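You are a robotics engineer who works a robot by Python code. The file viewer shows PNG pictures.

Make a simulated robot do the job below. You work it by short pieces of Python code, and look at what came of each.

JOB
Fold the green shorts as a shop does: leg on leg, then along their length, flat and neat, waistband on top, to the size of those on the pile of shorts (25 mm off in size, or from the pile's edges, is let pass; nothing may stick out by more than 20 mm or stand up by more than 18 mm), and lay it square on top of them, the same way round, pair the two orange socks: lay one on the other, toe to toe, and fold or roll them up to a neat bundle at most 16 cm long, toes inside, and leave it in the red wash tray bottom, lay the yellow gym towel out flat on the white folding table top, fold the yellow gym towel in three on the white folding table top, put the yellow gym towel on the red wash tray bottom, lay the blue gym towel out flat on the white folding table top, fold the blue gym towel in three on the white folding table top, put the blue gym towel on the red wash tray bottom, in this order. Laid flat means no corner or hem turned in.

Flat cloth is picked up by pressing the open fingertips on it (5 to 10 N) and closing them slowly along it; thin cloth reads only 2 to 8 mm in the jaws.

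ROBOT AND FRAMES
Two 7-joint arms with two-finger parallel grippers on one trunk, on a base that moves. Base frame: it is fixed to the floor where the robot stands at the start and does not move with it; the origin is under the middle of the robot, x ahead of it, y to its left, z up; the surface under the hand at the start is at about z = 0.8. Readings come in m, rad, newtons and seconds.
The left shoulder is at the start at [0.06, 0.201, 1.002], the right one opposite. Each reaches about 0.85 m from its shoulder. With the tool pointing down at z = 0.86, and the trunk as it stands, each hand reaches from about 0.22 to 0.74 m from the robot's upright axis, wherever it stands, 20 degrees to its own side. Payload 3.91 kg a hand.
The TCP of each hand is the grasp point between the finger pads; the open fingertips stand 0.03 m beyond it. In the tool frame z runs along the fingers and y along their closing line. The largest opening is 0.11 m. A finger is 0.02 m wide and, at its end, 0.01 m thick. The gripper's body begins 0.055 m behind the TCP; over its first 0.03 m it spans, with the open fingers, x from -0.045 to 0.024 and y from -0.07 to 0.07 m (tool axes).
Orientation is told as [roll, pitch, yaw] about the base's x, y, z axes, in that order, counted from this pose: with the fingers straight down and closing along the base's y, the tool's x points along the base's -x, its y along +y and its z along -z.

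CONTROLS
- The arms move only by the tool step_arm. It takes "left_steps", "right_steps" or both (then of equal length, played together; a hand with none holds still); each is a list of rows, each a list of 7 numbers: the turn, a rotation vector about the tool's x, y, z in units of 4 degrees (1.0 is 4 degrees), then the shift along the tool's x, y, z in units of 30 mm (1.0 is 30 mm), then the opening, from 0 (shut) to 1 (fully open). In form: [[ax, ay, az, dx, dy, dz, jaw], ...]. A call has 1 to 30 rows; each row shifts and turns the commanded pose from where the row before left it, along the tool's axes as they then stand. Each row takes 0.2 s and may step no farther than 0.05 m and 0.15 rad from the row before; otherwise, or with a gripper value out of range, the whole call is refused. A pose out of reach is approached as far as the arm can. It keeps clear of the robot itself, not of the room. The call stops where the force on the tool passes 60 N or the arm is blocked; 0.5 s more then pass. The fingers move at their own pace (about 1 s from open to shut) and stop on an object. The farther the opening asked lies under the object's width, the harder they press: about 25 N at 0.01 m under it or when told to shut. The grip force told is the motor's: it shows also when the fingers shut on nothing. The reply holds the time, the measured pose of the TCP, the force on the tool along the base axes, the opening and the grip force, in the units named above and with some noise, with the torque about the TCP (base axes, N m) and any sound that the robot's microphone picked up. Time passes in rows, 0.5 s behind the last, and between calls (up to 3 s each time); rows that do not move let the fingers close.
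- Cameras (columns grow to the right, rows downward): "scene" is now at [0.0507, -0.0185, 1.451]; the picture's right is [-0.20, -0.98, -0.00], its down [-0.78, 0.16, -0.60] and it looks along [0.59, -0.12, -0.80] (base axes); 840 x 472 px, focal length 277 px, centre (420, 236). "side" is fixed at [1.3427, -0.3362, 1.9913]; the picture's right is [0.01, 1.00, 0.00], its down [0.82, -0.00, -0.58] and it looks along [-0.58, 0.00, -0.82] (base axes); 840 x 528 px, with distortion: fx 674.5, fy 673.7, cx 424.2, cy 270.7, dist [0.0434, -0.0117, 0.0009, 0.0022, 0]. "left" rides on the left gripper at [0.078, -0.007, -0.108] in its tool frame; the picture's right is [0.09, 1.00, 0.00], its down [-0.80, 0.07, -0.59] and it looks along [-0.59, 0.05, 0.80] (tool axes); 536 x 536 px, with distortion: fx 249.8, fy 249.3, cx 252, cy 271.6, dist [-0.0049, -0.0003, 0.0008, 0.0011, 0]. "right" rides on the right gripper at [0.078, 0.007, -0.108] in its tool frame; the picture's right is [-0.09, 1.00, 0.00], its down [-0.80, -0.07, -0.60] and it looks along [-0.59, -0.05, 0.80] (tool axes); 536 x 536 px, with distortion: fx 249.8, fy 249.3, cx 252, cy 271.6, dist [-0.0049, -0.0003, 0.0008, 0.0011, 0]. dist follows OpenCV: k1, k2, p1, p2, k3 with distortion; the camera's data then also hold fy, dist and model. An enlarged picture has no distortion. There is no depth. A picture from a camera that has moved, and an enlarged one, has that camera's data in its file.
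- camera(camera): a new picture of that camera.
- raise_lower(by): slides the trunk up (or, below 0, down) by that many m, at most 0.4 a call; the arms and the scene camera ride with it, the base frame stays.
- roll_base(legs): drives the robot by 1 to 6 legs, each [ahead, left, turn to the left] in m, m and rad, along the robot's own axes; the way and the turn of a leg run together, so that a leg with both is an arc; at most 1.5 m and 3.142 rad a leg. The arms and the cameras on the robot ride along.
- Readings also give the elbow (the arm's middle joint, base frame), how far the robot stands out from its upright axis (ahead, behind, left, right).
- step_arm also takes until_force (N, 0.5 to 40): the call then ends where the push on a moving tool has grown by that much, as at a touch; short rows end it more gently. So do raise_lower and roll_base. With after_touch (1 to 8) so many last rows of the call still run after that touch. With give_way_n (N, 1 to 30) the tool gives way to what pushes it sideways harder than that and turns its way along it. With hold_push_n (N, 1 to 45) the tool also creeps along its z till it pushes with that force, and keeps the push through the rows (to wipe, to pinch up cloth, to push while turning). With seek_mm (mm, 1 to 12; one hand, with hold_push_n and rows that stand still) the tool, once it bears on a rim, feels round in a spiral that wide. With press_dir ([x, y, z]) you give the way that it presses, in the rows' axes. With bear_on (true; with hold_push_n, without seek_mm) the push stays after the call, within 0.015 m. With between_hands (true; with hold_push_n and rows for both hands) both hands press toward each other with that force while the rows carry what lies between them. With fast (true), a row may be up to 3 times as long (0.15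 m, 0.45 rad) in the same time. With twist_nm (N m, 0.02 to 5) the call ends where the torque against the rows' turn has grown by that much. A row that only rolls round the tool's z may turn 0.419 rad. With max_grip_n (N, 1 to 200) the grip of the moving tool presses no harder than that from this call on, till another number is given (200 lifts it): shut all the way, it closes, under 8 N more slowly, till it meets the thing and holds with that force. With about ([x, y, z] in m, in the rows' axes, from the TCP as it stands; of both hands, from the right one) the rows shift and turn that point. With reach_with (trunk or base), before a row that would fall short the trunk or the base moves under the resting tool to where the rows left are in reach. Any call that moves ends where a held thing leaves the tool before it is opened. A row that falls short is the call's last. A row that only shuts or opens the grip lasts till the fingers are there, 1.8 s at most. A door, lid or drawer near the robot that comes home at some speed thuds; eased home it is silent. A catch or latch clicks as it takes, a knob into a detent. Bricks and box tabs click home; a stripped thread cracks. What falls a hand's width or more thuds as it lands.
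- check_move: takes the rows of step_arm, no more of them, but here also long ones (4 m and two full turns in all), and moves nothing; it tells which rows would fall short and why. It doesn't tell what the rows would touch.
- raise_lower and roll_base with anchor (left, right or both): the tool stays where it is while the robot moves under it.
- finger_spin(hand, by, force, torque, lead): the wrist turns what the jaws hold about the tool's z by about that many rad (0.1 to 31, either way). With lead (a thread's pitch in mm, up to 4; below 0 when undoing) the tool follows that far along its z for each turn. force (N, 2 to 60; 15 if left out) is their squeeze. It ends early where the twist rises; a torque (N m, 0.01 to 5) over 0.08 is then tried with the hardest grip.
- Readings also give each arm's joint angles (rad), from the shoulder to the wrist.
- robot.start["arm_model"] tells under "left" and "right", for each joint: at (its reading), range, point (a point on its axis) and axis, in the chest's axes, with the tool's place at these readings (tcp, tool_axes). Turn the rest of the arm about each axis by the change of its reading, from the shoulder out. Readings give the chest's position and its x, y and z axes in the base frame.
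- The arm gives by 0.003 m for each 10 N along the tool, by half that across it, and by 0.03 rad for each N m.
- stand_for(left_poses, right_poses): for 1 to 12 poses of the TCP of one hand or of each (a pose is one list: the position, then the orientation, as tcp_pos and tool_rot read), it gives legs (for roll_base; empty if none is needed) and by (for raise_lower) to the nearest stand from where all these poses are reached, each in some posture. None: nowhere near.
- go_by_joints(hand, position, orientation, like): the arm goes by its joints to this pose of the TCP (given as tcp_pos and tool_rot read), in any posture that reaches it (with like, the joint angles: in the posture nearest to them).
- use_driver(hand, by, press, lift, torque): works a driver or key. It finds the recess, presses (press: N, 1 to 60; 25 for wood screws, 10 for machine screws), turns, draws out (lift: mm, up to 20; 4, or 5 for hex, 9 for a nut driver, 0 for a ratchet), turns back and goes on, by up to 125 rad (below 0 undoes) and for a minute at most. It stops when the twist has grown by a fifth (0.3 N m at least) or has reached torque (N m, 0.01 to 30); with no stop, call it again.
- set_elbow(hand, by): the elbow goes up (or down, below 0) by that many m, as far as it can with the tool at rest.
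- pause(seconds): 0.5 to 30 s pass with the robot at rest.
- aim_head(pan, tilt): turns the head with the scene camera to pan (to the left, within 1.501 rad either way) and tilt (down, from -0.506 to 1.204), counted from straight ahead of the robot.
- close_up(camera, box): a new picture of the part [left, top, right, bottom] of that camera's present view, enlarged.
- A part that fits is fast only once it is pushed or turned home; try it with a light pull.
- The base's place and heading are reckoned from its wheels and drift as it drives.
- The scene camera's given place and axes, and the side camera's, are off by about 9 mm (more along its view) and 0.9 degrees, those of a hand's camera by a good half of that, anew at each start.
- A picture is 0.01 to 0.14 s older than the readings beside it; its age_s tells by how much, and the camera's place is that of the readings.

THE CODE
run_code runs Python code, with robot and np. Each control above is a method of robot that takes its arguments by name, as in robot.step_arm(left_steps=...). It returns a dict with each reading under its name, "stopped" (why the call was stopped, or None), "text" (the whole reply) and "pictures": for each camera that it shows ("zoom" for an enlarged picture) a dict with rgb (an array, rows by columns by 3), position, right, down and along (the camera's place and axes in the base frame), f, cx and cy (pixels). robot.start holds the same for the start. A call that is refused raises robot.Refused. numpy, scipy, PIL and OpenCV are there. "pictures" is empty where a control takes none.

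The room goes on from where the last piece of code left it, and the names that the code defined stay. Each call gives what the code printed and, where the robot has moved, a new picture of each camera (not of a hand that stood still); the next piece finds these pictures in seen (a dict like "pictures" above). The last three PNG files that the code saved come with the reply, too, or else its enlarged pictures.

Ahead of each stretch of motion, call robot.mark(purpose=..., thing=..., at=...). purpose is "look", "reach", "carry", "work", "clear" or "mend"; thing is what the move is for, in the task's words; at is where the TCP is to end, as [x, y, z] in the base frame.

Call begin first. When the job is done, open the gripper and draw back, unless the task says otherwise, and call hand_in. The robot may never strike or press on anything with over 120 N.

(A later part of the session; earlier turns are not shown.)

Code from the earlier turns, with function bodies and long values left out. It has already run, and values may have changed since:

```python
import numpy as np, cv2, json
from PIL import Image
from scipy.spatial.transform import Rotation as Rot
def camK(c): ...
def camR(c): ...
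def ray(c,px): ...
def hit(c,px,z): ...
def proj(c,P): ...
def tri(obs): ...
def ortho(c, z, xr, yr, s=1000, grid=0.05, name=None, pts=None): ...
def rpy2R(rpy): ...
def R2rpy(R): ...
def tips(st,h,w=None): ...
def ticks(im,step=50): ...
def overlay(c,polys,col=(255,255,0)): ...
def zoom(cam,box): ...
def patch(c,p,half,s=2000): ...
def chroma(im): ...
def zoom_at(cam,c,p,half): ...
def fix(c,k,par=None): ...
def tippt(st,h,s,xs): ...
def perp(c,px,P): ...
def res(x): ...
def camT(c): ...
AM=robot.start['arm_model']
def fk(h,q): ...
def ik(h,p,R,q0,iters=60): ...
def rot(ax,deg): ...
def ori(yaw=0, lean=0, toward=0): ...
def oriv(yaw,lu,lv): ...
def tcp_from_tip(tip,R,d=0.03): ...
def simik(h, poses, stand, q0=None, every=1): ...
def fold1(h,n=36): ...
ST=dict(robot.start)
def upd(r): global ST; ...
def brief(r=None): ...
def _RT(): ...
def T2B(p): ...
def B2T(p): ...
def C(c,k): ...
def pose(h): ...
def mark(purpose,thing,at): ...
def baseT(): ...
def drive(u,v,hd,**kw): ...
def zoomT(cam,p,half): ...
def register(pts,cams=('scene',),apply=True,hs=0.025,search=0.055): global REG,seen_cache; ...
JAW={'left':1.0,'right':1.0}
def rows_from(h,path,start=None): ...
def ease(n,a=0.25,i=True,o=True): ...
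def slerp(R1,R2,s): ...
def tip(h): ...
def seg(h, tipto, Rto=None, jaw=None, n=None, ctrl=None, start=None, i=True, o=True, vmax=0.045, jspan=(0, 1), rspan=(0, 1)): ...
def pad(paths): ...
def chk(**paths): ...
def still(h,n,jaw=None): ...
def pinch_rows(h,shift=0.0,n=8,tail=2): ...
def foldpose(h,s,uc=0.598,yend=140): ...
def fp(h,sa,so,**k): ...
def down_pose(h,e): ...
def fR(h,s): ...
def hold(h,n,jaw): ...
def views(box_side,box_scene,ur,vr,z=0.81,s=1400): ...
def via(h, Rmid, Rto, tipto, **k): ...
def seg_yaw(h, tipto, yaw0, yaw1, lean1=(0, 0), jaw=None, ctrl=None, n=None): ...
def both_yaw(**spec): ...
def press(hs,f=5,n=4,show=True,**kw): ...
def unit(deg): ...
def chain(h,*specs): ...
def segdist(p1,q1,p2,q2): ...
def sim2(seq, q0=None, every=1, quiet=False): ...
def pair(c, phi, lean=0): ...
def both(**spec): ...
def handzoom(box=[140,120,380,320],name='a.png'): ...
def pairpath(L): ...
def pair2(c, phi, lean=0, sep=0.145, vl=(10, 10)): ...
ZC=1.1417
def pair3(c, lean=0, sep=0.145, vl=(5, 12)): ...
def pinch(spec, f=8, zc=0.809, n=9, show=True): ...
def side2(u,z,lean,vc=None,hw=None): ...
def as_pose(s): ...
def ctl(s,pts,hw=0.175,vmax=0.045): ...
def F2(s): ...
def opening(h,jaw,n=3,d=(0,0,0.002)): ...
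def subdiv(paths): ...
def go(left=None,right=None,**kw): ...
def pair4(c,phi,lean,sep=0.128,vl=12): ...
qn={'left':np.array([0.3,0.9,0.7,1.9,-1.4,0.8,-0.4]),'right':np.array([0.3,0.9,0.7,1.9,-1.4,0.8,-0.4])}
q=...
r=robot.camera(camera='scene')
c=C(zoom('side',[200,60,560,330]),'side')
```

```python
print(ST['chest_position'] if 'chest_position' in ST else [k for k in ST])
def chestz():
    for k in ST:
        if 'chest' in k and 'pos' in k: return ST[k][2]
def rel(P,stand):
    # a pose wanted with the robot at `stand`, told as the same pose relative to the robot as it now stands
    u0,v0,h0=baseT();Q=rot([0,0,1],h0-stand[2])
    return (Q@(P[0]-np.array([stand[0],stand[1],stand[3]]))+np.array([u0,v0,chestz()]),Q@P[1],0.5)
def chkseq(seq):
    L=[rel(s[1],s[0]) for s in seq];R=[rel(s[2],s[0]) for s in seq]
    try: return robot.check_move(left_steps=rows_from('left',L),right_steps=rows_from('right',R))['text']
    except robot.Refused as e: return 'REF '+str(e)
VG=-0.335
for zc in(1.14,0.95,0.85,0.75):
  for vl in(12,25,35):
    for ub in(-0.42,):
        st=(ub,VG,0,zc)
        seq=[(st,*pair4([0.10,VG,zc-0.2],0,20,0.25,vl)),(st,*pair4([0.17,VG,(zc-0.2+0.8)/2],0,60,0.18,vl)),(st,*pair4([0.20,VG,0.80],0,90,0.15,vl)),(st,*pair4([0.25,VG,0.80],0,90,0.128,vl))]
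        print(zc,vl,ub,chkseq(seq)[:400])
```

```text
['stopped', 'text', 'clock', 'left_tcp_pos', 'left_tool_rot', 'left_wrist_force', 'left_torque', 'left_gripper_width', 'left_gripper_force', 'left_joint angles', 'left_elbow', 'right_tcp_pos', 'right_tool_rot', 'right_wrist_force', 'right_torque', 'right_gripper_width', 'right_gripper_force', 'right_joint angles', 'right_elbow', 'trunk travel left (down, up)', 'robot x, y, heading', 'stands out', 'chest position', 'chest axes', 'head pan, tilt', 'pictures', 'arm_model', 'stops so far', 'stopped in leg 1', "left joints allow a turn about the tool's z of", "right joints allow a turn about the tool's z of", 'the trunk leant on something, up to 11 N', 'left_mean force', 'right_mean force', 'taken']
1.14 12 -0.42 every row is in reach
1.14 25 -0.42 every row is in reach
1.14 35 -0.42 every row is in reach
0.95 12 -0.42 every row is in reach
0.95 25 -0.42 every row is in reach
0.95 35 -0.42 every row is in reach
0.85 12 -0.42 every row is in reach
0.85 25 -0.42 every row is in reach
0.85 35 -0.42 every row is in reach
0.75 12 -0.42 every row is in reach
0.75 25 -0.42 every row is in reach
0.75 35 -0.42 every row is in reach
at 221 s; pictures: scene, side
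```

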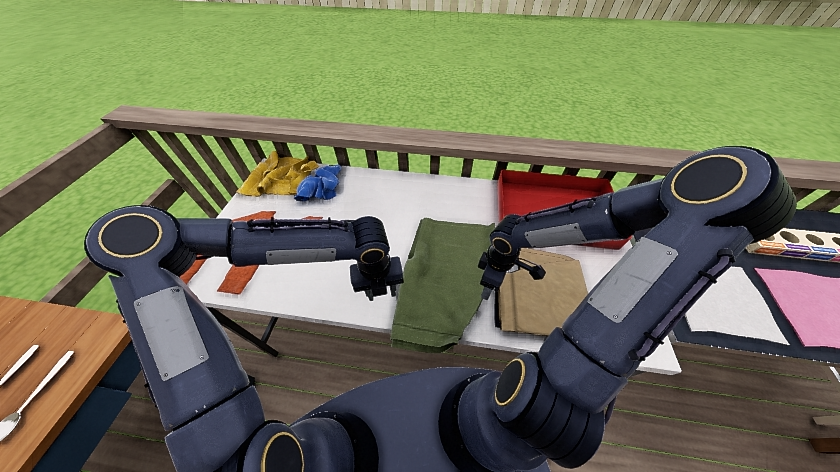

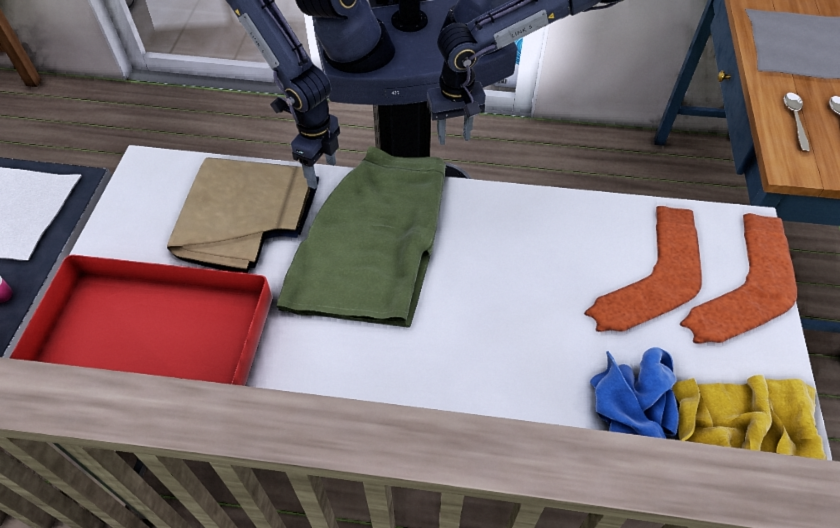

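```python
UC=0.294+0.028+0.064
def lay_seq(st,l0=25,l1=-45,vl=12):
    s=[]
    for v,z,l in((-0.38,1.27,l0),(-0.55,1.13,l0),(-0.70,1.13,20),(-0.85,1.145,15),(-0.83,1.08,0),(-0.70,0.96,l1*0.6),(-0.58,0.85,l1)):
        s.append((st,*pair4([UC,v,z],90,l,0.128,vl)))
    return s
def grasp_seq(st,vl=12):
    zc=st[3];hi=(st[0],st[1],st[2],1.142)
    return [(st,*pair4([0.10,VG,zc-0.2],0,20,0.25,vl)),(st,*pair4([0.17,VG,(zc-0.2+0.8)/2],0,60,0.18,vl)),(st,*pair4([0.20,VG,0.80],0,90,0.15,vl)),(st,*pair4([0.25,VG,0.80],0,90,0.128,vl)),
            (st,*pair4([0.27,VG,0.90],0,60,0.128,vl)),(hi,*pair4([0.27,VG,1.1],0,35,0.128,vl)),(hi,*pair4([0.25,VG,1.28],0,25,0.128,vl))]
for zc in(1.142,0.9):
  for st1 in[(-0.03,-0.60,10,1.142),(-0.03,-0.55,0,1.142),(-0.03,-0.65,20,1.142),(0.0,-0.60,10,1.142),(-0.06,-0.60,10,1.142)]:
    st0=(-0.40,VG,0,zc)
    mid=tuple((np.array(st0[:3])+np.array(st1[:3]))/2)+(1.142,)
    seq=grasp_seq(st0)+[(mid,*pair4([0.32,-0.36,1.28],45,25))]+lay_seq(st1)
    t=chkseq(seq);print(zc,st1,t[:700]);print()
```

```text
1.142 (-0.03, -0.6, 10, 1.142) left hand would fall short: row 12, 13 (row 12: the arm would meet the other arm; short by 0.114 m and 0.07 rad; another posture of the arm reaches the last pose; with reach_with the robot looks for a place from which the rows are in reach)
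right hand would fall short: row 12 (row 12: the arm would meet the other arm; short by 0.113 m and 0.052 rad; the last pose is in reach with the trunk moved by -0.1 m; with reach_with the robot looks for a place from which the rows are in reach)

1.142 (-0.03, -0.55, 0, 1.142) left hand would fall short: row 12, 13 (row 12: the arm would meet the other arm; short by 0.128 m and 0.07 rad; another posture of the arm reaches the last pose; with reach_with the robot looks for a place from which the rows are in reach)
right hand would fall short: row 12 (row 12: the arm would meet the other arm; short by 0.125 m and 0.07 rad; the last pose is in reach with the trunk moved by -0.2 m; with reach_with the robot looks for a place from which the rows are in reach)

1.142 (-0.03, -0.65, 20, 1.142) left hand would fall short: row 12 (row 12: the arm would meet the other arm; short by 0.071 m and 0.052 rad; another posture of the arm reaches the last pose; with reach_with the robot looks for a place from which the rows are in reach)
right hand would fall short: row 12 (row 12: the arm would meet the other arm; short by 0.063 m and 0.035 rad; another posture of the arm reaches the last pose; with reach_with the robot looks for a place from which the rows are in reach)

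1.142 (0.0, -0.6, 10, 1.142) left hand would fall short: row 12, 13 (row 12: the arm would meet the other arm; short by 0.094 m and 0.07 rad; another posture of the arm reaches the last pose; with reach_with the robot looks for a place from which the rows are in reach)
right hand would fall short: row 12 (row 12: the arm would meet the other arm; short by 0.088 m and 0.052 rad; the last pose is in reach with the trunk moved by -0.1 m; with reach_with the robot looks for a place from which the rows are in reach)

1.142 (-0.06, -0.6, 10, 1.142) right hand would fall short: row 9 (row 9: joint 4, 6 at its end (1 is at the shoulder); short by 0.003 m and 0.017 rad; another posture of the arm reaches the last pose; with reach_with the robot looks for a place from which the rows are in reach)

0.9 (-0.03, -0.6, 10, 1.142) left hand would fall short: row 12, 13 (row 12: the arm would meet the other arm; short by 0.121 m and 0.07 rad; another posture of the arm reaches the last pose; with reach_with the robot looks for a place from which the rows are in reach)
right hand would fall short: row 12 (row 12: the arm would meet the other arm; short by 0.113 m and 0.052 rad; the last pose is in reach with the trunk moved by -0.1 m; with reach_with the robot looks for a place from which the rows are in reach)

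0.9 (-0.03, -0.55, 0, 1.142) left hand would fall short: row 11, 12, 13 (row 11: the arm would meet the other arm; short by 0.031 m and 0.017 rad; another posture of the arm reaches the last pose; with reach_with the robot looks for a place from which the rows are in reach)
right hand would fall short: row 11 (row 11: the arm would meet the other arm; short by 0.026 m and 0.017 rad; the last pose is in reach with the trunk moved by -0.2 m; with reach_with the robot looks for a place from which the rows are in reach)

0.9 (-0.03, -0.65, 20, 1.142) left hand would fall short: row 12 (row 12: the arm would meet the other arm; short by 0.077 m and 0.052 rad; another posture of the arm reaches the last pose; with reach_with the robot looks for a place from which the rows are in reach)
right hand would fall short: row 12 (row 12: the arm would meet the other arm; short by 0.076 m and 0.052 rad; another posture of the arm reaches the last pose; with reach_with the robot looks for a place from which the rows are in reach)

0.9 (0.0, -0.6, 10, 1.142) left hand would fall short: row 13 (row 13: the arm would meet the other arm; short by 0.048 m and 0.175 rad; another posture of the arm reaches the last pose; with reach_with the robot looks for a place from which the rows are in reach)

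0.9 (-0.06, -0.6, 10, 1.142) right hand would fall short: row 9 (row 9: joint 4, 6 at its end (1 is at the shoulder); short by 0.003 m and 0.017 rad; another posture of the arm reaches the last pose; with reach_with the robot looks for a place from which the rows are in reach)
at 221 s; pictures: scene, side
```

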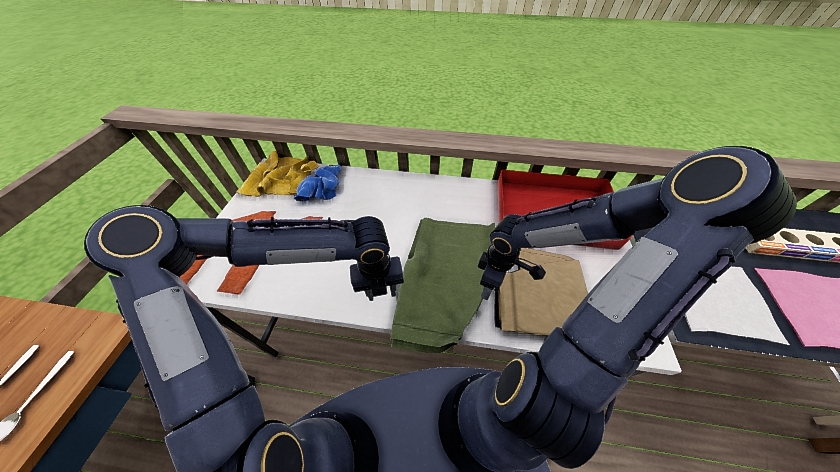

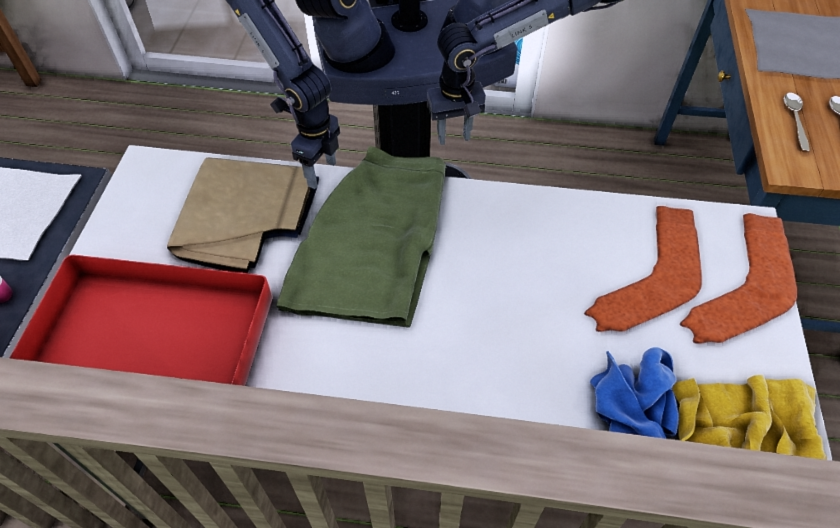

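```python
import re
def short(t): 
    return ' | '.join(re.findall(r'(\w+ hand would fall short: row [\d, ]+\(row \d+: [^;]*; short by [\d.]+ m and [\d.]+ rad)',t)) or t
st0=(-0.40,VG,0,1.142)
for hd in(15,25,35):
  for ub in(-0.06,-0.02):
    for vb in(-0.68,-0.76):
        A=(ub,vb+0.25,hd,1.142);B=(ub,vb,hd,1.142)
        mid=tuple((np.array(st0[:3])+np.array(A[:3]))/2)+(1.142,)
        seq=grasp_seq(st0)+[(mid,*pair4([0.32,-0.30,1.28],45,25))]
        for st,v,z,l in((A,-0.30,1.27,20),(A,-0.47,1.13,25),(B,-0.72,1.13,25),(B,-0.85,1.145,15),(B,-0.83,1.08,0),(B,-0.70,0.96,-25),(B,-0.58,0.85,-45)):
            seq.append((st,*pair4([UC,v,z],90,l)))
        print(B,short(chkseq(seq)))
```

```text
(-0.06, -0.68, 15, 1.142) left hand would fall short: row 12 (row 12: the arm would meet the other arm; short by 0.059 m and 0.07 rad | right hand would fall short: row 12 (row 12: the arm would meet the other arm; short by 0.054 m and 0.07 rad
(-0.06, -0.76, 15, 1.142) right hand would fall short: row 15 (row 15: joint 6 at its end (1 is at the shoulder); short by 0.054 m and 0.105 rad
(-0.02, -0.68, 15, 1.142) left hand would fall short: row 12 (row 12: the arm would meet the other arm; short by 0.038 m and 0.052 rad | right hand would fall short: row 12 (row 12: the arm would meet the other arm; short by 0.033 m and 0.052 rad
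(-0.02, -0.76, 15, 1.142) right hand would fall short: row 15 (row 15: joint 6 at its end (1 is at the shoulder); short by 0.026 m and 0.052 rad
(-0.06, -0.68, 25, 1.142) left hand would fall short: row 12 (row 12: the arm would meet the other arm; short by 0.067 m and 0.087 rad | right hand would fall short: row 12 (row 12: the arm would meet the other arm; short by 0.064 m and 0.087 rad
(-0.06, -0.76, 25, 1.142) right hand would fall short: row 15 (row 15: joint 6 at its end (1 is at the shoulder); short by 0.016 m and 0.035 rad
(-0.02, -0.68, 25, 1.142) left hand would fall short: row 12, 13 (row 12: the arm would meet the other arm; short by 0.076 m and 0.105 rad | right hand would fall short: row 12 (row 12: the arm would meet the other arm; short by 0.075 m and 0.105 rad
(-0.02, -0.76, 25, 1.142) every row is in reach
(-0.06, -0.68, 35, 1.142) left hand would fall short: row 12, 13 (row 12: the arm would meet the other arm; short by 0.067 m and 0.087 rad | right hand would fall short: row 12 (row 12: the arm would meet the other arm; short by 0.064 m and 0.087 rad
(-0.06, -0.76, 35, 1.142) left hand would fall short: row 12 (row 12: the arm would meet the other arm; short by 0.013 m and 0.017 rad | right hand would fall short: row 12 (row 12: the arm would meet the other arm; short by 0.012 m and 0.017 rad
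(-0.02, -0.68, 35, 1.142) left hand would fall short: row 10, 11, 12, 13 (row 10: the arm would meet the robot's body; short by 0.01 m and 0.0 rad | right hand would fall short: row 10 (row 10: joint 7 at its end (1 is at the shoulder); short by 0.008 m and 0.0 rad
(-0.02, -0.76, 35, 1.142) left hand would fall short: row 12, 13 (row 12: the arm would meet the robot's body; short by 0.038 m and 0.052 rad | right hand would fall short: row 12 (row 12: the arm would meet the other arm; short by 0.033 m and 0.052 rad
at 221 s; pictures: scene, side
```

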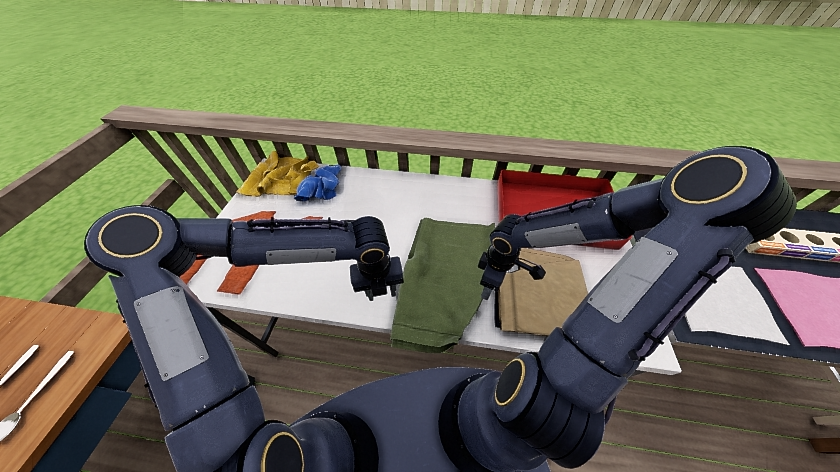

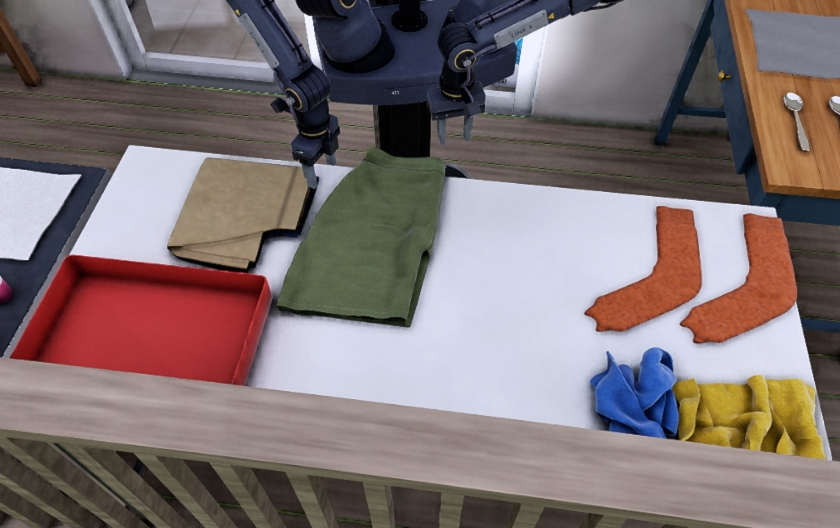

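```python
def grasp_seq(st,vl=12,lm=110):
    zc=st[3];hi=(st[0],st[1],st[2],1.142)
    return [(st,*pair4([0.10,VG,(zc-0.2+0.8)/2],0,35,0.22,vl)),(st,*pair4([0.16,VG,0.80],0,90,0.15,vl)),(st,*pair4([0.23,VG,0.80],0,lm,0.128,vl)),(st,*pair4([0.25,VG,0.81],0,90,0.128,vl)),
            (st,*pair4([0.27,VG,0.90],0,60,0.128,vl)),(hi,*pair4([0.27,VG,1.1],0,35,0.128,vl)),(hi,*pair4([0.25,VG,1.28],0,25,0.128,vl))]
for zc in(1.142,1.0,0.9,0.8):
  for ub in(-0.40,-0.34):
    for lm in(105,120):
        st0=(ub,VG,0,zc);A=(-0.02,-0.53,25,1.142);B=(-0.02,-0.78,25,1.142)
        mid=tuple((np.array(st0[:3])+np.array(A[:3]))/2)+(1.142,)
        seq=grasp_seq(st0,12,lm)+[(mid,*pair4([0.32,-0.30,1.28],45,25))]
        for st,v,z,l in((A,-0.30,1.27,20),(A,-0.47,1.13,25),(B,-0.72,1.13,25),(B,-0.85,1.145,15),(B,-0.83,1.08,0),(B,-0.70,0.96,-25),(B,-0.58,0.85,-40)):
            seq.append((st,*pair4([UC,v,z],90,l)))
        print(zc,ub,lm,short(chkseq(seq)))
print(ST['stands out'],ST['head pan, tilt'],ST['trunk travel left (down, up)'])
```

```text
1.142 -0.4 105 every row is in reach
1.142 -0.4 120 every row is in reach
1.142 -0.34 105 every row is in reach
1.142 -0.34 120 every row is in reach
1.0 -0.4 105 every row is in reach
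1.0 -0.4 120 every row is in reach
1.0 -0.34 105 every row is in reach
1.0 -0.34 120 right hand would fall short: row 6 (row 6: the arm can't take that pose from this posture; short by 0.034 m and 0.209 rad
0.9 -0.4 105 every row is in reach
0.9 -0.4 120 every row is in reach
0.9 -0.34 105 every row is in reach
0.9 -0.34 120 every row is in reach
0.8 -0.4 105 every row is in reach
0.8 -0.4 120 every row is in reach
0.8 -0.34 105 right hand would fall short: row 3 (row 3: the arm would meet the other arm; short by 0.026 m and 0.087 rad
0.8 -0.34 120 right hand would fall short: row 3 (row 3: the arm would meet the other arm; short by 0.049 m and 0.332 rad
[0.48, 0.29, 0.38, 0.48] [-0.201, 0.925] [-0.582, 0.008]
at 221 s; pictures: scene, side
```

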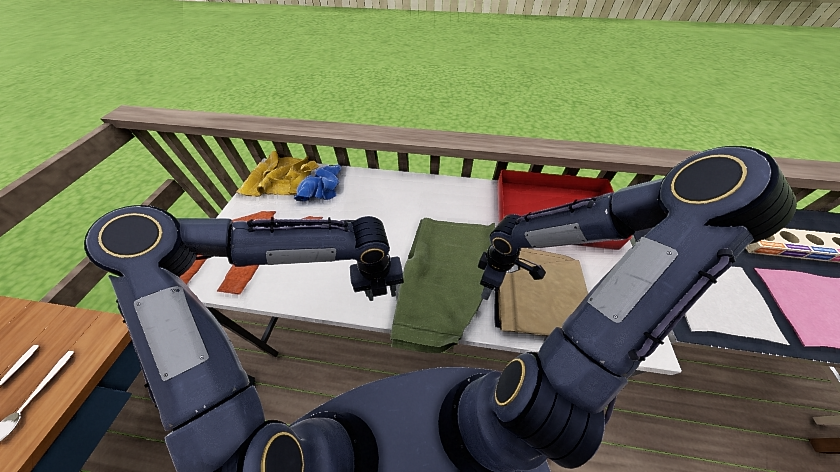

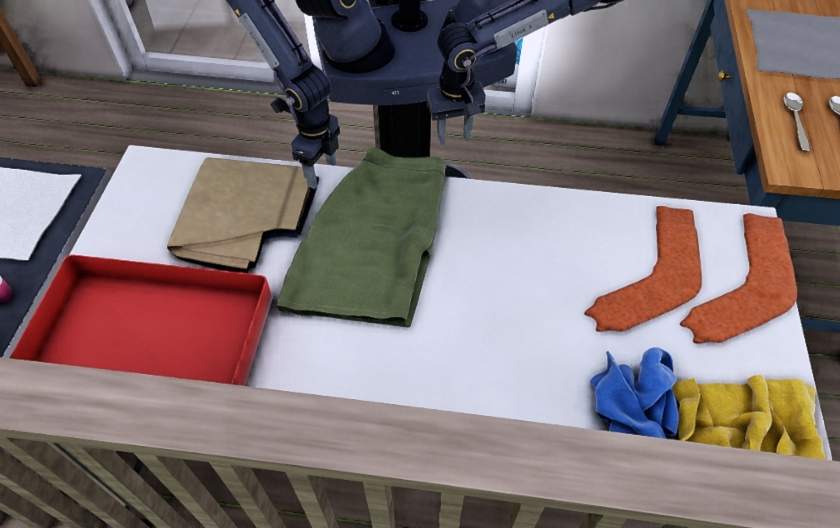

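```python
def tipR(P): return P[0]+P[1][:,2]*0.03,P[1]
def pspec(c,phi,lean,sep=0.128,vl=12,jaw=None,ctrl=None,**kw):
    out={}
    for h,P,s in zip(('left','right'),pair4(c,phi,lean,sep,vl),(1,-1)):
        t,R=tipR(P);d=dict(tipto=t,Rto=R,**kw)
        if jaw is not None:d['jaw']=jaw
        if ctrl is not None:d['ctrl']=[np.array(x)+t-np.array(c) for x in ctrl]
        out[h]=d
    return out
mark('reach','green shorts',[0.15,VG,0.80])
r=drive(-0.38,VG,0);brief(r)
P=both(**pspec([0.17,VG,0.80],0,100,0.135,jaw=0.8))
chk(**P)
print([np.round(p[0],3).tolist() for p in P['right'][::4]])
```

```text
left tipT [-0.0033 -0.3211  0.9503] z [-0.  0. -1.] w 0.0443 F [0.2, -0.4, 0.3] q [ 0.17  1.04  1.    1.94 -1.21  1.25 -1.65]
right tipT [-0.0117 -0.6134  0.8984] z [-0. -0. -1.] w 0.0662 F [-0.2, 0.0, -0.6] q [ 0.68  0.57  0.53  2.14 -1.07  0.72 -0.2 ]
base [-0.417, -0.2827, -0.128] chest z 1.1414 t 223.4
20 rows: left hand would fall short: row 12, 13, 14, 15, 16, 17, 18, 19 (row 12: joint 2, 5 at its end (1 is at the shoulder); short by 0.016 m and 0.14 rad; another posture of the arm reaches the last pose; with reach_with the robot looks for a place from which the rows are in reach)
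right hand would fall short: row 10, 11, 12 (row 10: joint 5 at its end (1 is at the shoulder); short by 0.003 m and 0.017 rad; another posture of the arm reaches the last pose; with reach_with the robot looks for a place from which the rows are in reach)
[[-0.011, -0.612, 0.928], [0.01, -0.576, 0.911], [0.046, -0.52, 0.877], [0.087, -0.466, 0.839], [0.129, -0.42, 0.804]]
at 223 s; pictures: scene, right, left, side
```

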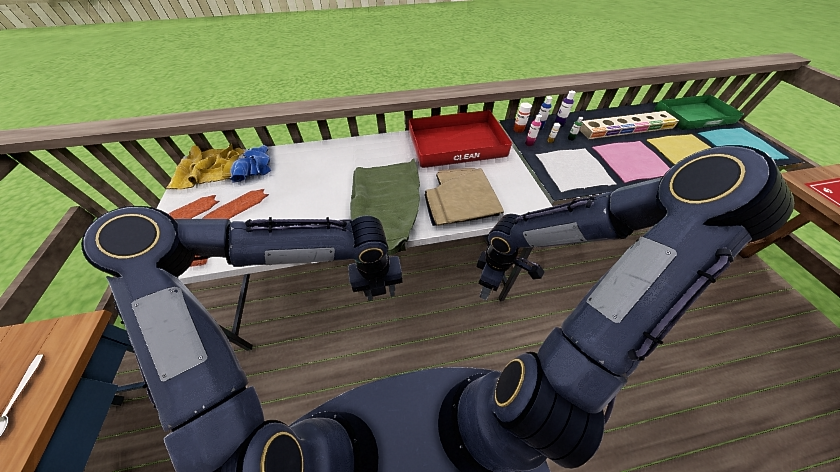

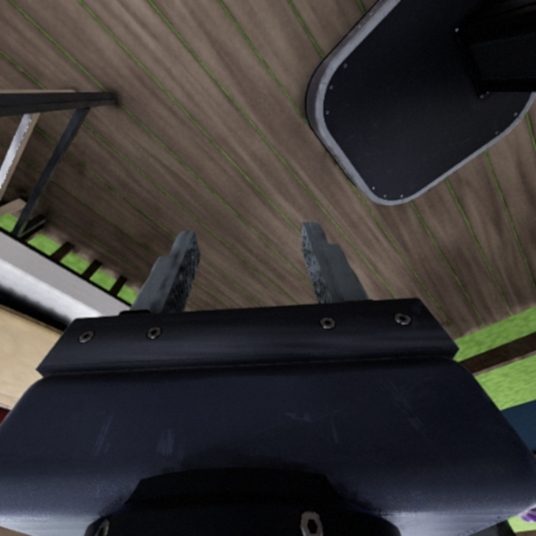

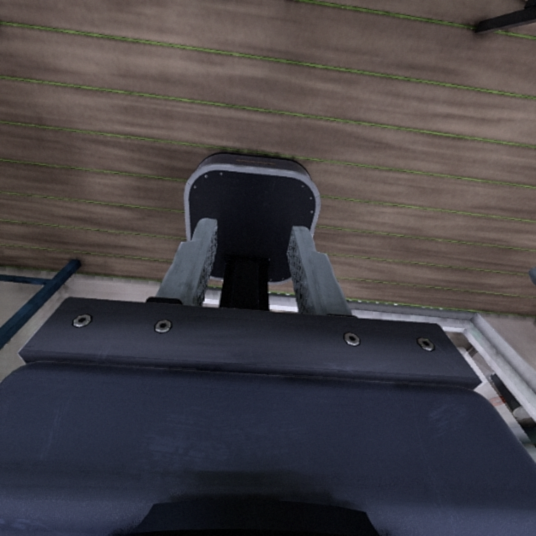

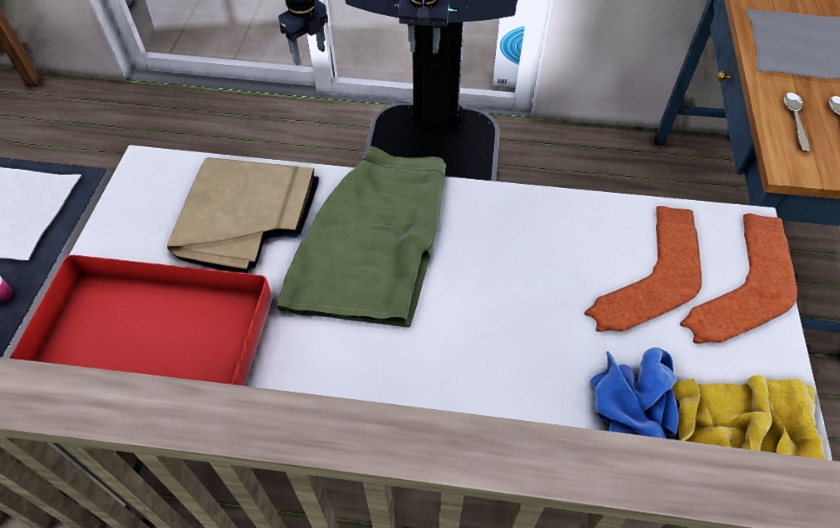

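```python
def swivel(h,pts):
    S,E,W=pts[1],pts[3],pts[5];n=(W-S)/np.linalg.norm(W-S);e=(E-S)-n*((E-S)@n)
    dn=np.array([0,0,-1.]);dn=dn-n*(dn@n);dn/=np.linalg.norm(dn);out=np.cross(n,dn)*(1 if h=='left' else -1)
    return np.degrees(np.arctan2(e@out,e@dn))
def iksw(h,p,R,sw,q0,iters=80):
    q=np.array(q0,float)
    for i in range(iters):
        pp,RR,pts,axs=fk(h,q);s=swivel(h,pts)
        e=np.r_[p-pp,0.3*Rot.from_matrix(R@RR.T).as_rotvec(),0.2*np.radians((sw-s+180)%360-180)]
        if np.linalg.norm(e)<1e-4:break
        g=np.zeros(7)
        for k in range(4):
            d=q.copy();d[k]+=1e-4;g[k]=0.2*np.radians((swivel(h,fk(h,d)[2])-s+180)%360-180)/1e-4
        J=np.vstack([np.cross(axs,pp-pts).T,0.3*axs.T,g]);dq=J.T@np.linalg.solve(J@J.T+1e-5*np.eye(7),e)
        q=q+dq*min(1,0.25/np.abs(dq).max())
    return q,np.linalg.norm(e)
def loc(P,st):
    Rc=rot([0,0,1],st[2]);return Rc.T@(P[0]-np.array([st[0],st[1],st[3]])),Rc.T@P[1]
qL=np.array(ST['left_joint angles']);print('now swivel',swivel('left',fk('left',qL)[2]),swivel('right',fk('right',ST['right_joint angles'])[2]))
for zc in(1.142,0.95,0.75):
  for vl in(12,30):
    for lean in(100,):
        p,R=loc(pair4([0.25,VG,0.80],0,lean,0.128,vl)[0],(-0.38,VG,0,zc));q=qL.copy();print(zc,vl,lean)
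        for sw in(120,90,70,50,30,10,-10):
            q,e=iksw('left',p,R,sw,q)
            w=q.copy()
            if w[5]<0:w[4]+=np.pi;w[6]+=np.pi;w[5]*=-1
            w=(w+np.pi)%(2*np.pi)-np.pi
            print('  ',sw,np.round(w,2),'%.3f'%e)
```

```text
now swivel 116.50392539753254 144.88935279624303
1.142 12 100
   120 [0.44 1.85 0.36 1.3  2.36 1.43 0.94] 0.000
   90 [0.72 2.   0.69 1.3  2.   1.16 0.74] 0.000
   70 [0.88 2.14 0.9  1.3  1.76 0.95 0.67] 0.000
   50 [1.01 2.31 1.1  1.3  1.5  0.73 0.65] 0.000
   30 [1.12 2.5  1.31 1.3  1.16 0.52 0.74] 0.000
   10 [1.18 2.7  1.54 1.29 0.57 0.35 1.08] 0.000
   -10 [ 1.08  2.9   1.92  1.29 -0.33  0.32  1.75] 0.000
1.142 30 100
   120 [0.6  1.78 0.41 1.26 1.9  1.14 1.13] 0.000
   90 [0.85 1.95 0.77 1.26 1.51 0.82 1.07] 0.000
   70 [0.99 2.1  1.   1.26 1.18 0.61 1.15] 0.000
   50 [1.1  2.28 1.23 1.26 0.68 0.44 1.4 ] 0.000
   30 [ 1.16  2.47  1.47  1.26 -0.07  0.37  1.92] 0.000
   10 [ 1.14  2.66  1.77  1.26 -0.79  0.46  2.39] 0.000
   -10 [ 0.91  2.84  2.28  1.26 -1.25  0.65  2.61] 0.000
0.95 12 100
   120 [0.42 1.39 0.56 1.81 2.6  1.39 0.71] 0.000
   90 [0.71 1.66 0.92 1.81 2.41 1.14 0.35] 0.000
   70 [0.85 1.88 1.12 1.81 2.33 0.94 0.11] 0.000
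   50 [ 0.95  2.13  1.31  1.81  2.31  0.72 -0.15] 0.000
   30 [ 1.01  2.39  1.5   1.81  2.39  0.52 -0.49] 0.000
   10 [ 0.98  2.65  1.76  1.81  2.7   0.35 -1.06] 0.000
   -10 [ 0.67  2.89  2.28  1.81 -2.93  0.31 -1.95] 0.000
0.95 30 100
   120 [0.6  1.33 0.6  1.77 2.21 1.01 0.91] 0.000
   90 [0.87 1.6  0.99 1.77 2.11 0.66 0.6 ] 0.000
   70 [0.99 1.83 1.21 1.77 2.16 0.42 0.3 ] 0.000
   50 [ 1.06  2.08  1.41  1.77  2.59  0.21 -0.36] 0.000
   30 [ 1.07  2.34  1.64  1.77 -2.52  0.22 -1.77] 0.000
   10 [ 0.98  2.59  1.95  1.77 -2.15  0.44 -2.38] 0.000
   -10 [ 0.61  2.8   2.53  1.77 -2.12  0.67 -2.66] 0.000
0.75 12 100
   120 [0.44 0.95 0.92 1.99 3.04 1.16 0.53] 0.000
   90 [0.64 1.33 1.32 1.99 3.   1.1  0.03] 0.000
   70 [ 0.68  1.61  1.54  1.99  2.98  1.06 -0.31] 0.000
   50 [ 0.66  1.89  1.75  1.99  2.99  1.01 -0.66] 0.000
   30 [ 0.56  2.15  2.    1.99  3.02  0.97 -1.02] 0.000
   10 [ 0.36  2.39  2.34  1.99  3.06  0.94 -1.39] 0.000
   -10 [-0.02  2.53  2.85  1.99  3.12  0.92 -1.77] 0.000
0.75 30 100
   120 [0.63 0.9  0.96 1.93 2.64 0.72 0.81] 0.000
   90 [0.81 1.28 1.37 1.93 2.94 0.56 0.1 ] 0.000
   70 [ 0.84  1.55  1.59  1.93 -3.04  0.55 -0.47] 0.000
   50 [ 0.8   1.82  1.81  1.93 -2.77  0.62 -1.  ] 0.000
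   30 [ 0.69  2.08  2.07  1.93 -2.62  0.75 -1.42] 0.000
   10 [ 0.48  2.3   2.41  1.93 -2.57  0.91 -1.77] 0.000
   -10 [ 0.14  2.43  2.87  1.93 -2.59  1.07 -2.07] 0.000
at 223 s; pictures: none, as the robot has not moved
```

```python
def stand_now():
    u,v,h=baseT();return (u,v,h,chestz())
def jpath(h,q1,n,jaw=None,q0=None,st=None):
    st=stand_now() if st is None else st;q0=np.array(ST[h+'_joint angles']) if q0 is None else q0
    Rc=rot([0,0,1],st[2]);o=np.array([st[0],st[1],st[3]]);out=[];j0=JAW[h];jaw=j0 if jaw is None else jaw
    for s in ease(n):
        p,R,_,_=fk(h,q0+(q1-q0)*s);out.append((Rc@p+o,Rc@R,j0+(jaw-j0)*s))
    return out
def fixends(h,path,P):
    # blend out the small model error at both ends
    st=stand_now();Rc=rot([0,0,1],st[2]);o=np.array([st[0],st[1],st[3]])
    p0,R0_,_,_=fk(h,ST[h+'_joint angles']);d0=pose(h)[0]-(Rc@p0+o);n=len(path)
    return [(p+d0*(1-(i+1)/n),R,j) for i,(p,R,j) in enumerate(path)]
st=stand_now();print(st)
def neg_sol(h,P,sw):
    p,R=loc(P,st);q,e=iksw(h,p,R,sw,np.array([0.44,1.85,0.36,1.3,-0.78,-1.43,-2.2 if h=='left' else -0.9]))
    return q,e
for vl in(12,20,28):
  for sw in(125,150,170):
    G=pair4([0.17,VG,0.80],0,100,0.135,vl);Q={}
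    for h,P in zip(('left','right'),G):
        Q[h],e=neg_sol(h,P,sw)
    print(vl,sw,np.round(Q['left'],2),np.round(Q['right'],2))
print(ST['left_joint angles'],ST['right_joint angles'])
```

```text
(np.float64(-0.37571629007884594), np.float64(-0.3364432136651697), np.float64(0.47614022232546177), 1.1414)
12 125 [ 0.42  1.83  0.2   1.54 -0.75 -1.7  -2.25] [ 0.44  1.83  0.2   1.55 -0.75 -1.71 -2.26]
12 150 [ 0.12  1.81 -0.05  1.54 -0.38 -1.87 -1.98] [ 0.14  1.81 -0.05  1.55 -0.39 -1.88 -1.98]
12 170 [-0.12  1.84 -0.25  1.54 -0.06 -1.92 -1.72] [-0.1   1.84 -0.25  1.55 -0.06 -1.93 -1.72]
20 125 [ 0.52  1.79  0.22  1.55 -0.95 -1.54 -2.25] [ 0.54  1.79  0.22  1.55 -0.95 -1.55 -2.25]
20 150 [ 0.23  1.76 -0.04  1.55 -0.63 -1.76 -2.02] [ 0.25  1.76 -0.04  1.55 -0.63 -1.77 -2.03]
20 170 [-0.01  1.8  -0.25  1.55 -0.33 -1.88 -1.79] [ 0.01  1.79 -0.25  1.55 -0.33 -1.89 -1.79]
28 125 [ 0.62  1.75  0.26  1.53 -1.14 -1.38 -2.19] [ 0.64  1.75  0.26  1.54 -1.15 -1.38 -2.2 ]
28 150 [ 0.33  1.72 -0.02  1.53 -0.85 -1.64 -2.02] [ 0.34  1.71 -0.02  1.54 -0.85 -1.65 -2.03]
28 170 [ 0.09  1.75 -0.25  1.53 -0.58 -1.8  -1.83] [ 0.11  1.75 -0.25  1.54 -0.58 -1.81 -1.84]
[0.173, 1.038, 0.995, 1.943, -1.213, 1.251, -1.649] [0.681, 0.569, 0.527, 2.143, -1.068, 0.717, -0.201]
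at 223 s; pictures: none, as the robot has not moved
```

```python
def lift_poses(vl,n,vlm=None,lm=100):
    vlm=vl if vlm is None else vlm;out=[]
    for s in np.linspace(0,1,n+1)[1:]:
        lean=np.interp(s,[0,0.6,1],[lm,30,15]);z=np.interp(s,[0,0.25,0.6,1],[0.80,0.86,1.03,1.27]);u=np.interp(s,[0,0.3,1],[0.25,0.27,0.22])
        out.append(pair4([u,VG,z],0,lean,0.128,np.interp(s,[0,0.35,0.7,1],[vl,vlm,vlm,vl])))
    return out
for vl,vlm in((12,12),(12,22),(20,20),(25,25)):
  for sw in(135,160):
    G=pair4([0.17,VG,0.80],0,100,0.135,vl);P={}
    for k,h in enumerate(('left','right')):
        q1,e=iksw(h,*loc(G[k],st),sw,np.array([0.44,1.85,0.36,1.3,-0.78,-1.43,-2.2]))
        p=jpath(h,q1,22,0.8);p=p[1::2]
        p+=[(*pair4([0.25,VG,0.80],0,100,0.128,vl)[k],0.8)]+[(*x[k],0.0) for x in lift_poses(vl,18,vlm)]
        P[h]=p
    t=robot.check_move(left_steps=rows_from('left',P['left']),right_steps=rows_from('right',P['right']))['text']
    print(vl,vlm,sw,len(p),short(t))
for h in P: print(h,[np.round(tipR(x)[0],2).tolist() for x in P[h][:12]])
```

```text
12 12 135 30 left hand would fall short: row 7, 8, 9, 10, 11, 12, 13, 14, 15, 16, 17, 18 (row 7: joint 2, 5 at its end (1 is at the shoulder); short by 0.017 m and 0.105 rad
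12 12 160 30 left hand would fall short: row 7, 8, 9, 10, 11, 12, 13, 14, 15, 16, 17, 18 (row 7: joint 2, 5 at its end (1 is at the shoulder); short by 0.031 m and 0.157 rad | right hand would fall short: row 12, 13 (row 12: the arm would meet the other arm; short by 0.006 m and 0.0 rad
12 22 135 30 left hand would fall short: row 7, 8, 9, 10, 11, 12, 13, 14, 15, 16, 17 (row 7: joint 2, 5 at its end (1 is at the shoulder); short by 0.017 m and 0.105 rad
12 22 160 30 left hand would fall short: row 7, 8, 9, 10, 11, 12, 13, 14, 15, 16, 17 (row 7: joint 2, 5 at its end (1 is at the shoulder); short by 0.031 m and 0.157 rad | right hand would fall short: row 12 (row 12: the arm would meet the other arm; short by 0.006 m and 0.0 rad
20 20 135 30 left hand would fall short: row 8, 9, 10, 11, 12, 13, 14, 15, 16, 17 (row 8: joint 2, 5 at its end (1 is at the shoulder); short by 0.049 m and 0.279 rad
20 20 160 30 left hand would fall short: row 7, 8, 9, 10, 11, 12, 13, 14, 15, 16, 17 (row 7: joint 2, 5 at its end (1 is at the shoulder); short by 0.012 m and 0.07 rad
25 25 135 30 left hand would fall short: row 8, 9, 10, 11, 12, 13, 14, 15, 16 (row 8: joint 2, 5 at its end (1 is at the shoulder); short by 0.03 m and 0.192 rad
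25 25 160 30 left hand would fall short: row 8, 9, 10, 11, 12, 13, 14, 15, 16 (row 8: joint 2, 5 at its end (1 is at the shoulder); short by 0.053 m and 0.279 rad
left [[-0.01, -0.33, 0.94], [-0.01, -0.36, 0.91], [0.0, -0.41, 0.88], [0.03, -0.45, 0.86], [0.07, -0.46, 0.83], [0.11, -0.45, 0.81], [0.15, -0.41, 0.79], [0.17, -0.36, 0.78], [0.18, -0.31, 0.79], [0.17, -0.28, 0.8], [0.17, -0.27, 0.8], [0.25, -0.27, 0.8]]
right [[-0.0, -0.6, 0.89], [0.03, -0.57, 0.87], [0.07, -0.52, 0.85], [0.12, -0.48, 0.83], [0.16, -0.45, 0.82], [0.18, -0.43, 0.81], [0.2, -0.42, 0.8], [0.2, -0.41, 0.79], [0.19, -0.4, 0.8], [0.18, -0.4, 0.8], [0.17, -0.4, 0.8], [0.25, -0.4, 0.8]]
at 223 s; pictures: scene, side
```

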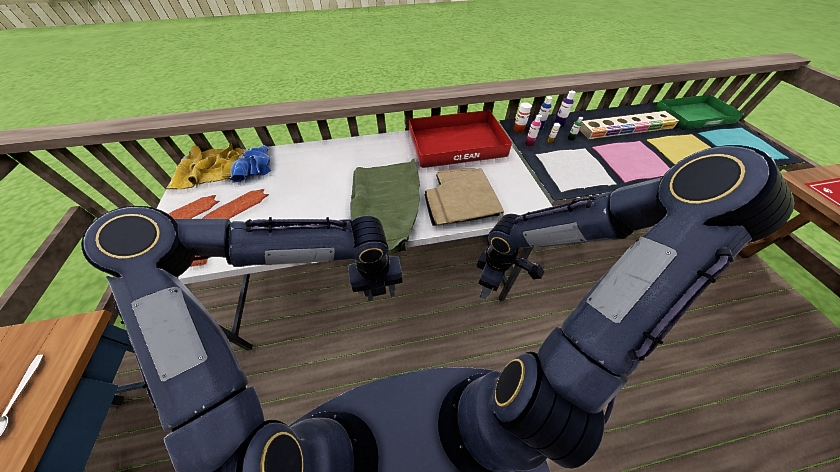

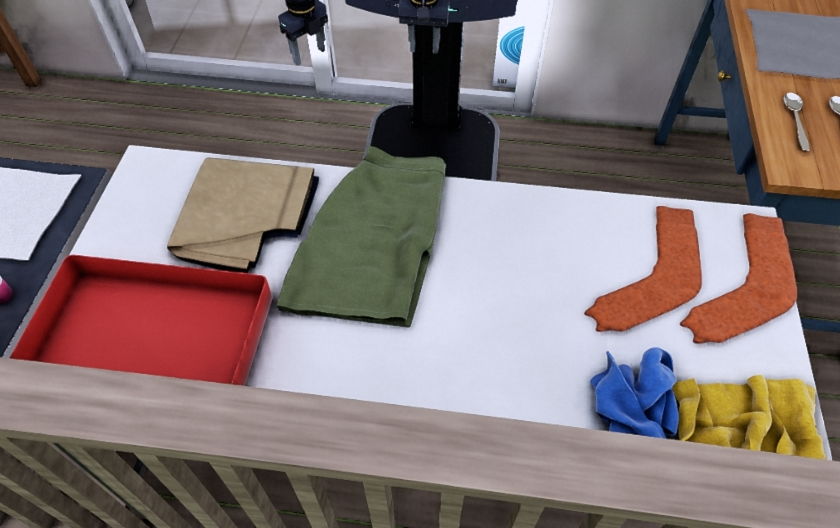

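```python
def appr(h,vlm,bulge,n,vl=15,yaw0=None):
    k=0 if h=='left' else 1;s_=1 if k==0 else -1
    t0,Ra=tipR(pose(h));t1,Rb=tipR(pair4([0.17,VG,0.80],0,100,0.135,vl)[k]);Rm=pair4([0,0,0],0,50,0.135,vlm)[k][1]
    c=(t0+t1)/2+np.array([0,s_*bulge,0.0]);out=[]
    from scipy.spatial.transform import RotationSpline
    sp=RotationSpline([0,0.55,1],Rot.from_matrix([Ra,Rm,Rb]))
    for s in (ease(n) if n>14 else np.linspace(0,1,n+1)[1:]):
        t=(1-s)**2*t0+2*s*(1-s)*c+s*s*t1;R=sp(s).as_matrix();out.append((tcp_from_tip(t,R),R,JAW[h]+(0.8-JAW[h])*s))
    return out
for vlm in(10,20,30,40):
  for bulge in(0,0.12,0.24):
    P={h:appr(h,vlm,bulge if h=='left' else 0,30) for h in('left','right')}
    t=robot.check_move(left_steps=rows_from('left',P['left']),right_steps=rows_from('right',P['right']))['text']
    print(vlm,bulge,short(t))
```

```text
10 0 left hand would fall short: row 18, 19, 20 (row 18: joint 5 at its end (1 is at the shoulder); short by 0.01 m and 0.07 rad | right hand would fall short: row 16, 17, 18, 19, 20, 21, 22, 23, 24, 25, 26, 27, 28, 29, 30 (row 16: joint 5 at its end (1 is at the shoulder); short by 0.005 m and 0.035 rad
10 0.12 left hand would fall short: row 17, 18, 19, 20, 21, 22, 23, 24, 25, 26, 27, 28, 29, 30 (row 17: joint 5 at its end (1 is at the shoulder); short by 0.013 m and 0.105 rad | right hand would fall short: row 16, 17, 18, 19, 20, 21, 22, 23, 24, 25, 26, 27, 28, 29, 30 (row 16: joint 5 at its end (1 is at the shoulder); short by 0.005 m and 0.035 rad
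10 0.24 left hand would fall short: row 17, 18, 19, 20, 21, 22, 23, 24, 25, 26, 27, 28, 29, 30 (row 17: joint 5 at its end (1 is at the shoulder); short by 0.009 m and 0.07 rad | right hand would fall short: row 16, 17, 18, 19, 20, 21, 22, 23, 24, 25, 26, 27, 28, 29, 30 (row 16: joint 5 at its end (1 is at the shoulder); short by 0.005 m and 0.035 rad
20 0 left hand would fall short: row 16, 17, 18, 19, 20, 21, 22, 23, 24, 25, 26, 27, 28, 29, 30 (row 16: joint 5 at its end (1 is at the shoulder); short by 0.003 m and 0.035 rad | right hand would fall short: row 19, 20, 21, 22, 23, 24, 25, 26, 27, 28, 29, 30 (row 19: joint 2, 5 at its end (1 is at the shoulder); short by 0.011 m and 0.07 rad
20 0.12 left hand would fall short: row 18, 19, 20, 21, 22, 23, 24, 25, 26, 27, 28, 29, 30 (row 18: joint 2, 5 at its end (1 is at the shoulder); short by 0.012 m and 0.105 rad | right hand would fall short: row 19, 20, 21, 22, 23, 24, 25, 26, 27, 28, 29, 30 (row 19: joint 2, 5 at its end (1 is at the shoulder); short by 0.011 m and 0.07 rad
20 0.24 left hand would fall short: row 19, 20, 21, 22, 23, 24, 25, 26, 27, 28, 29, 30 (row 19: joint 2, 5 at its end (1 is at the shoulder); short by 0.009 m and 0.07 rad | right hand would fall short: row 19, 20, 21, 22, 23, 24, 25, 26, 27, 28, 29, 30 (row 19: joint 2, 5 at its end (1 is at the shoulder); short by 0.011 m and 0.07 rad
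30 0 left hand would fall short: row 18, 19, 20, 21, 22, 23, 24, 25, 26, 27, 28, 30 (row 18: joint 2, 5 at its end (1 is at the shoulder); short by 0.009 m and 0.07 rad | right hand would fall short: row 21, 22, 23, 24, 25, 26, 27, 28 (row 21: joint 2, 5 at its end (1 is at the shoulder); short by 0.015 m and 0.087 rad
30 0.12 left hand would fall short: row 19, 20, 21, 22, 23, 24, 25, 26, 27, 28 (row 19: joint 2, 5 at its end (1 is at the shoulder); short by 0.005 m and 0.035 rad | right hand would fall short: row 21, 22, 23, 24, 25, 26, 27, 28 (row 21: joint 2, 5 at its end (1 is at the shoulder); short by 0.015 m and 0.087 rad
30 0.24 left hand would fall short: row 21, 22, 23, 24, 25, 26, 27, 28, 29 (row 21: joint 2, 5 at its end (1 is at the shoulder); short by 0.016 m and 0.105 rad | right hand would fall short: row 21, 22, 23, 24, 25, 26, 27, 28 (row 21: joint 2, 5 at its end (1 is at the shoulder); short by 0.015 m and 0.087 rad
40 0 left hand would fall short: row 19, 20, 21, 22, 23, 24, 25, 26, 27, 28 (row 19: joint 2, 5 at its end (1 is at the shoulder); short by 0.003 m and 0.035 rad | right hand would fall short: row 22, 23, 24, 25, 26, 27, 28 (row 22: joint 2, 5 at its end (1 is at the shoulder); short by 0.014 m and 0.105 rad
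40 0.12 left hand would fall short: row 21, 22, 23, 24, 25, 26, 27, 28 (row 21: joint 2, 5 at its end (1 is at the shoulder); short by 0.012 m and 0.105 rad | right hand would fall short: row 22, 23, 24, 25, 26, 27, 28 (row 22: joint 2, 5 at its end (1 is at the shoulder); short by 0.014 m and 0.105 rad
40 0.24 right hand would fall short: row 22, 23, 24, 25, 26, 27, 28 (row 22: joint 2, 5 at its end (1 is at the shoulder); short by 0.014 m and 0.105 rad
at 223 s; pictures: scene, side
```

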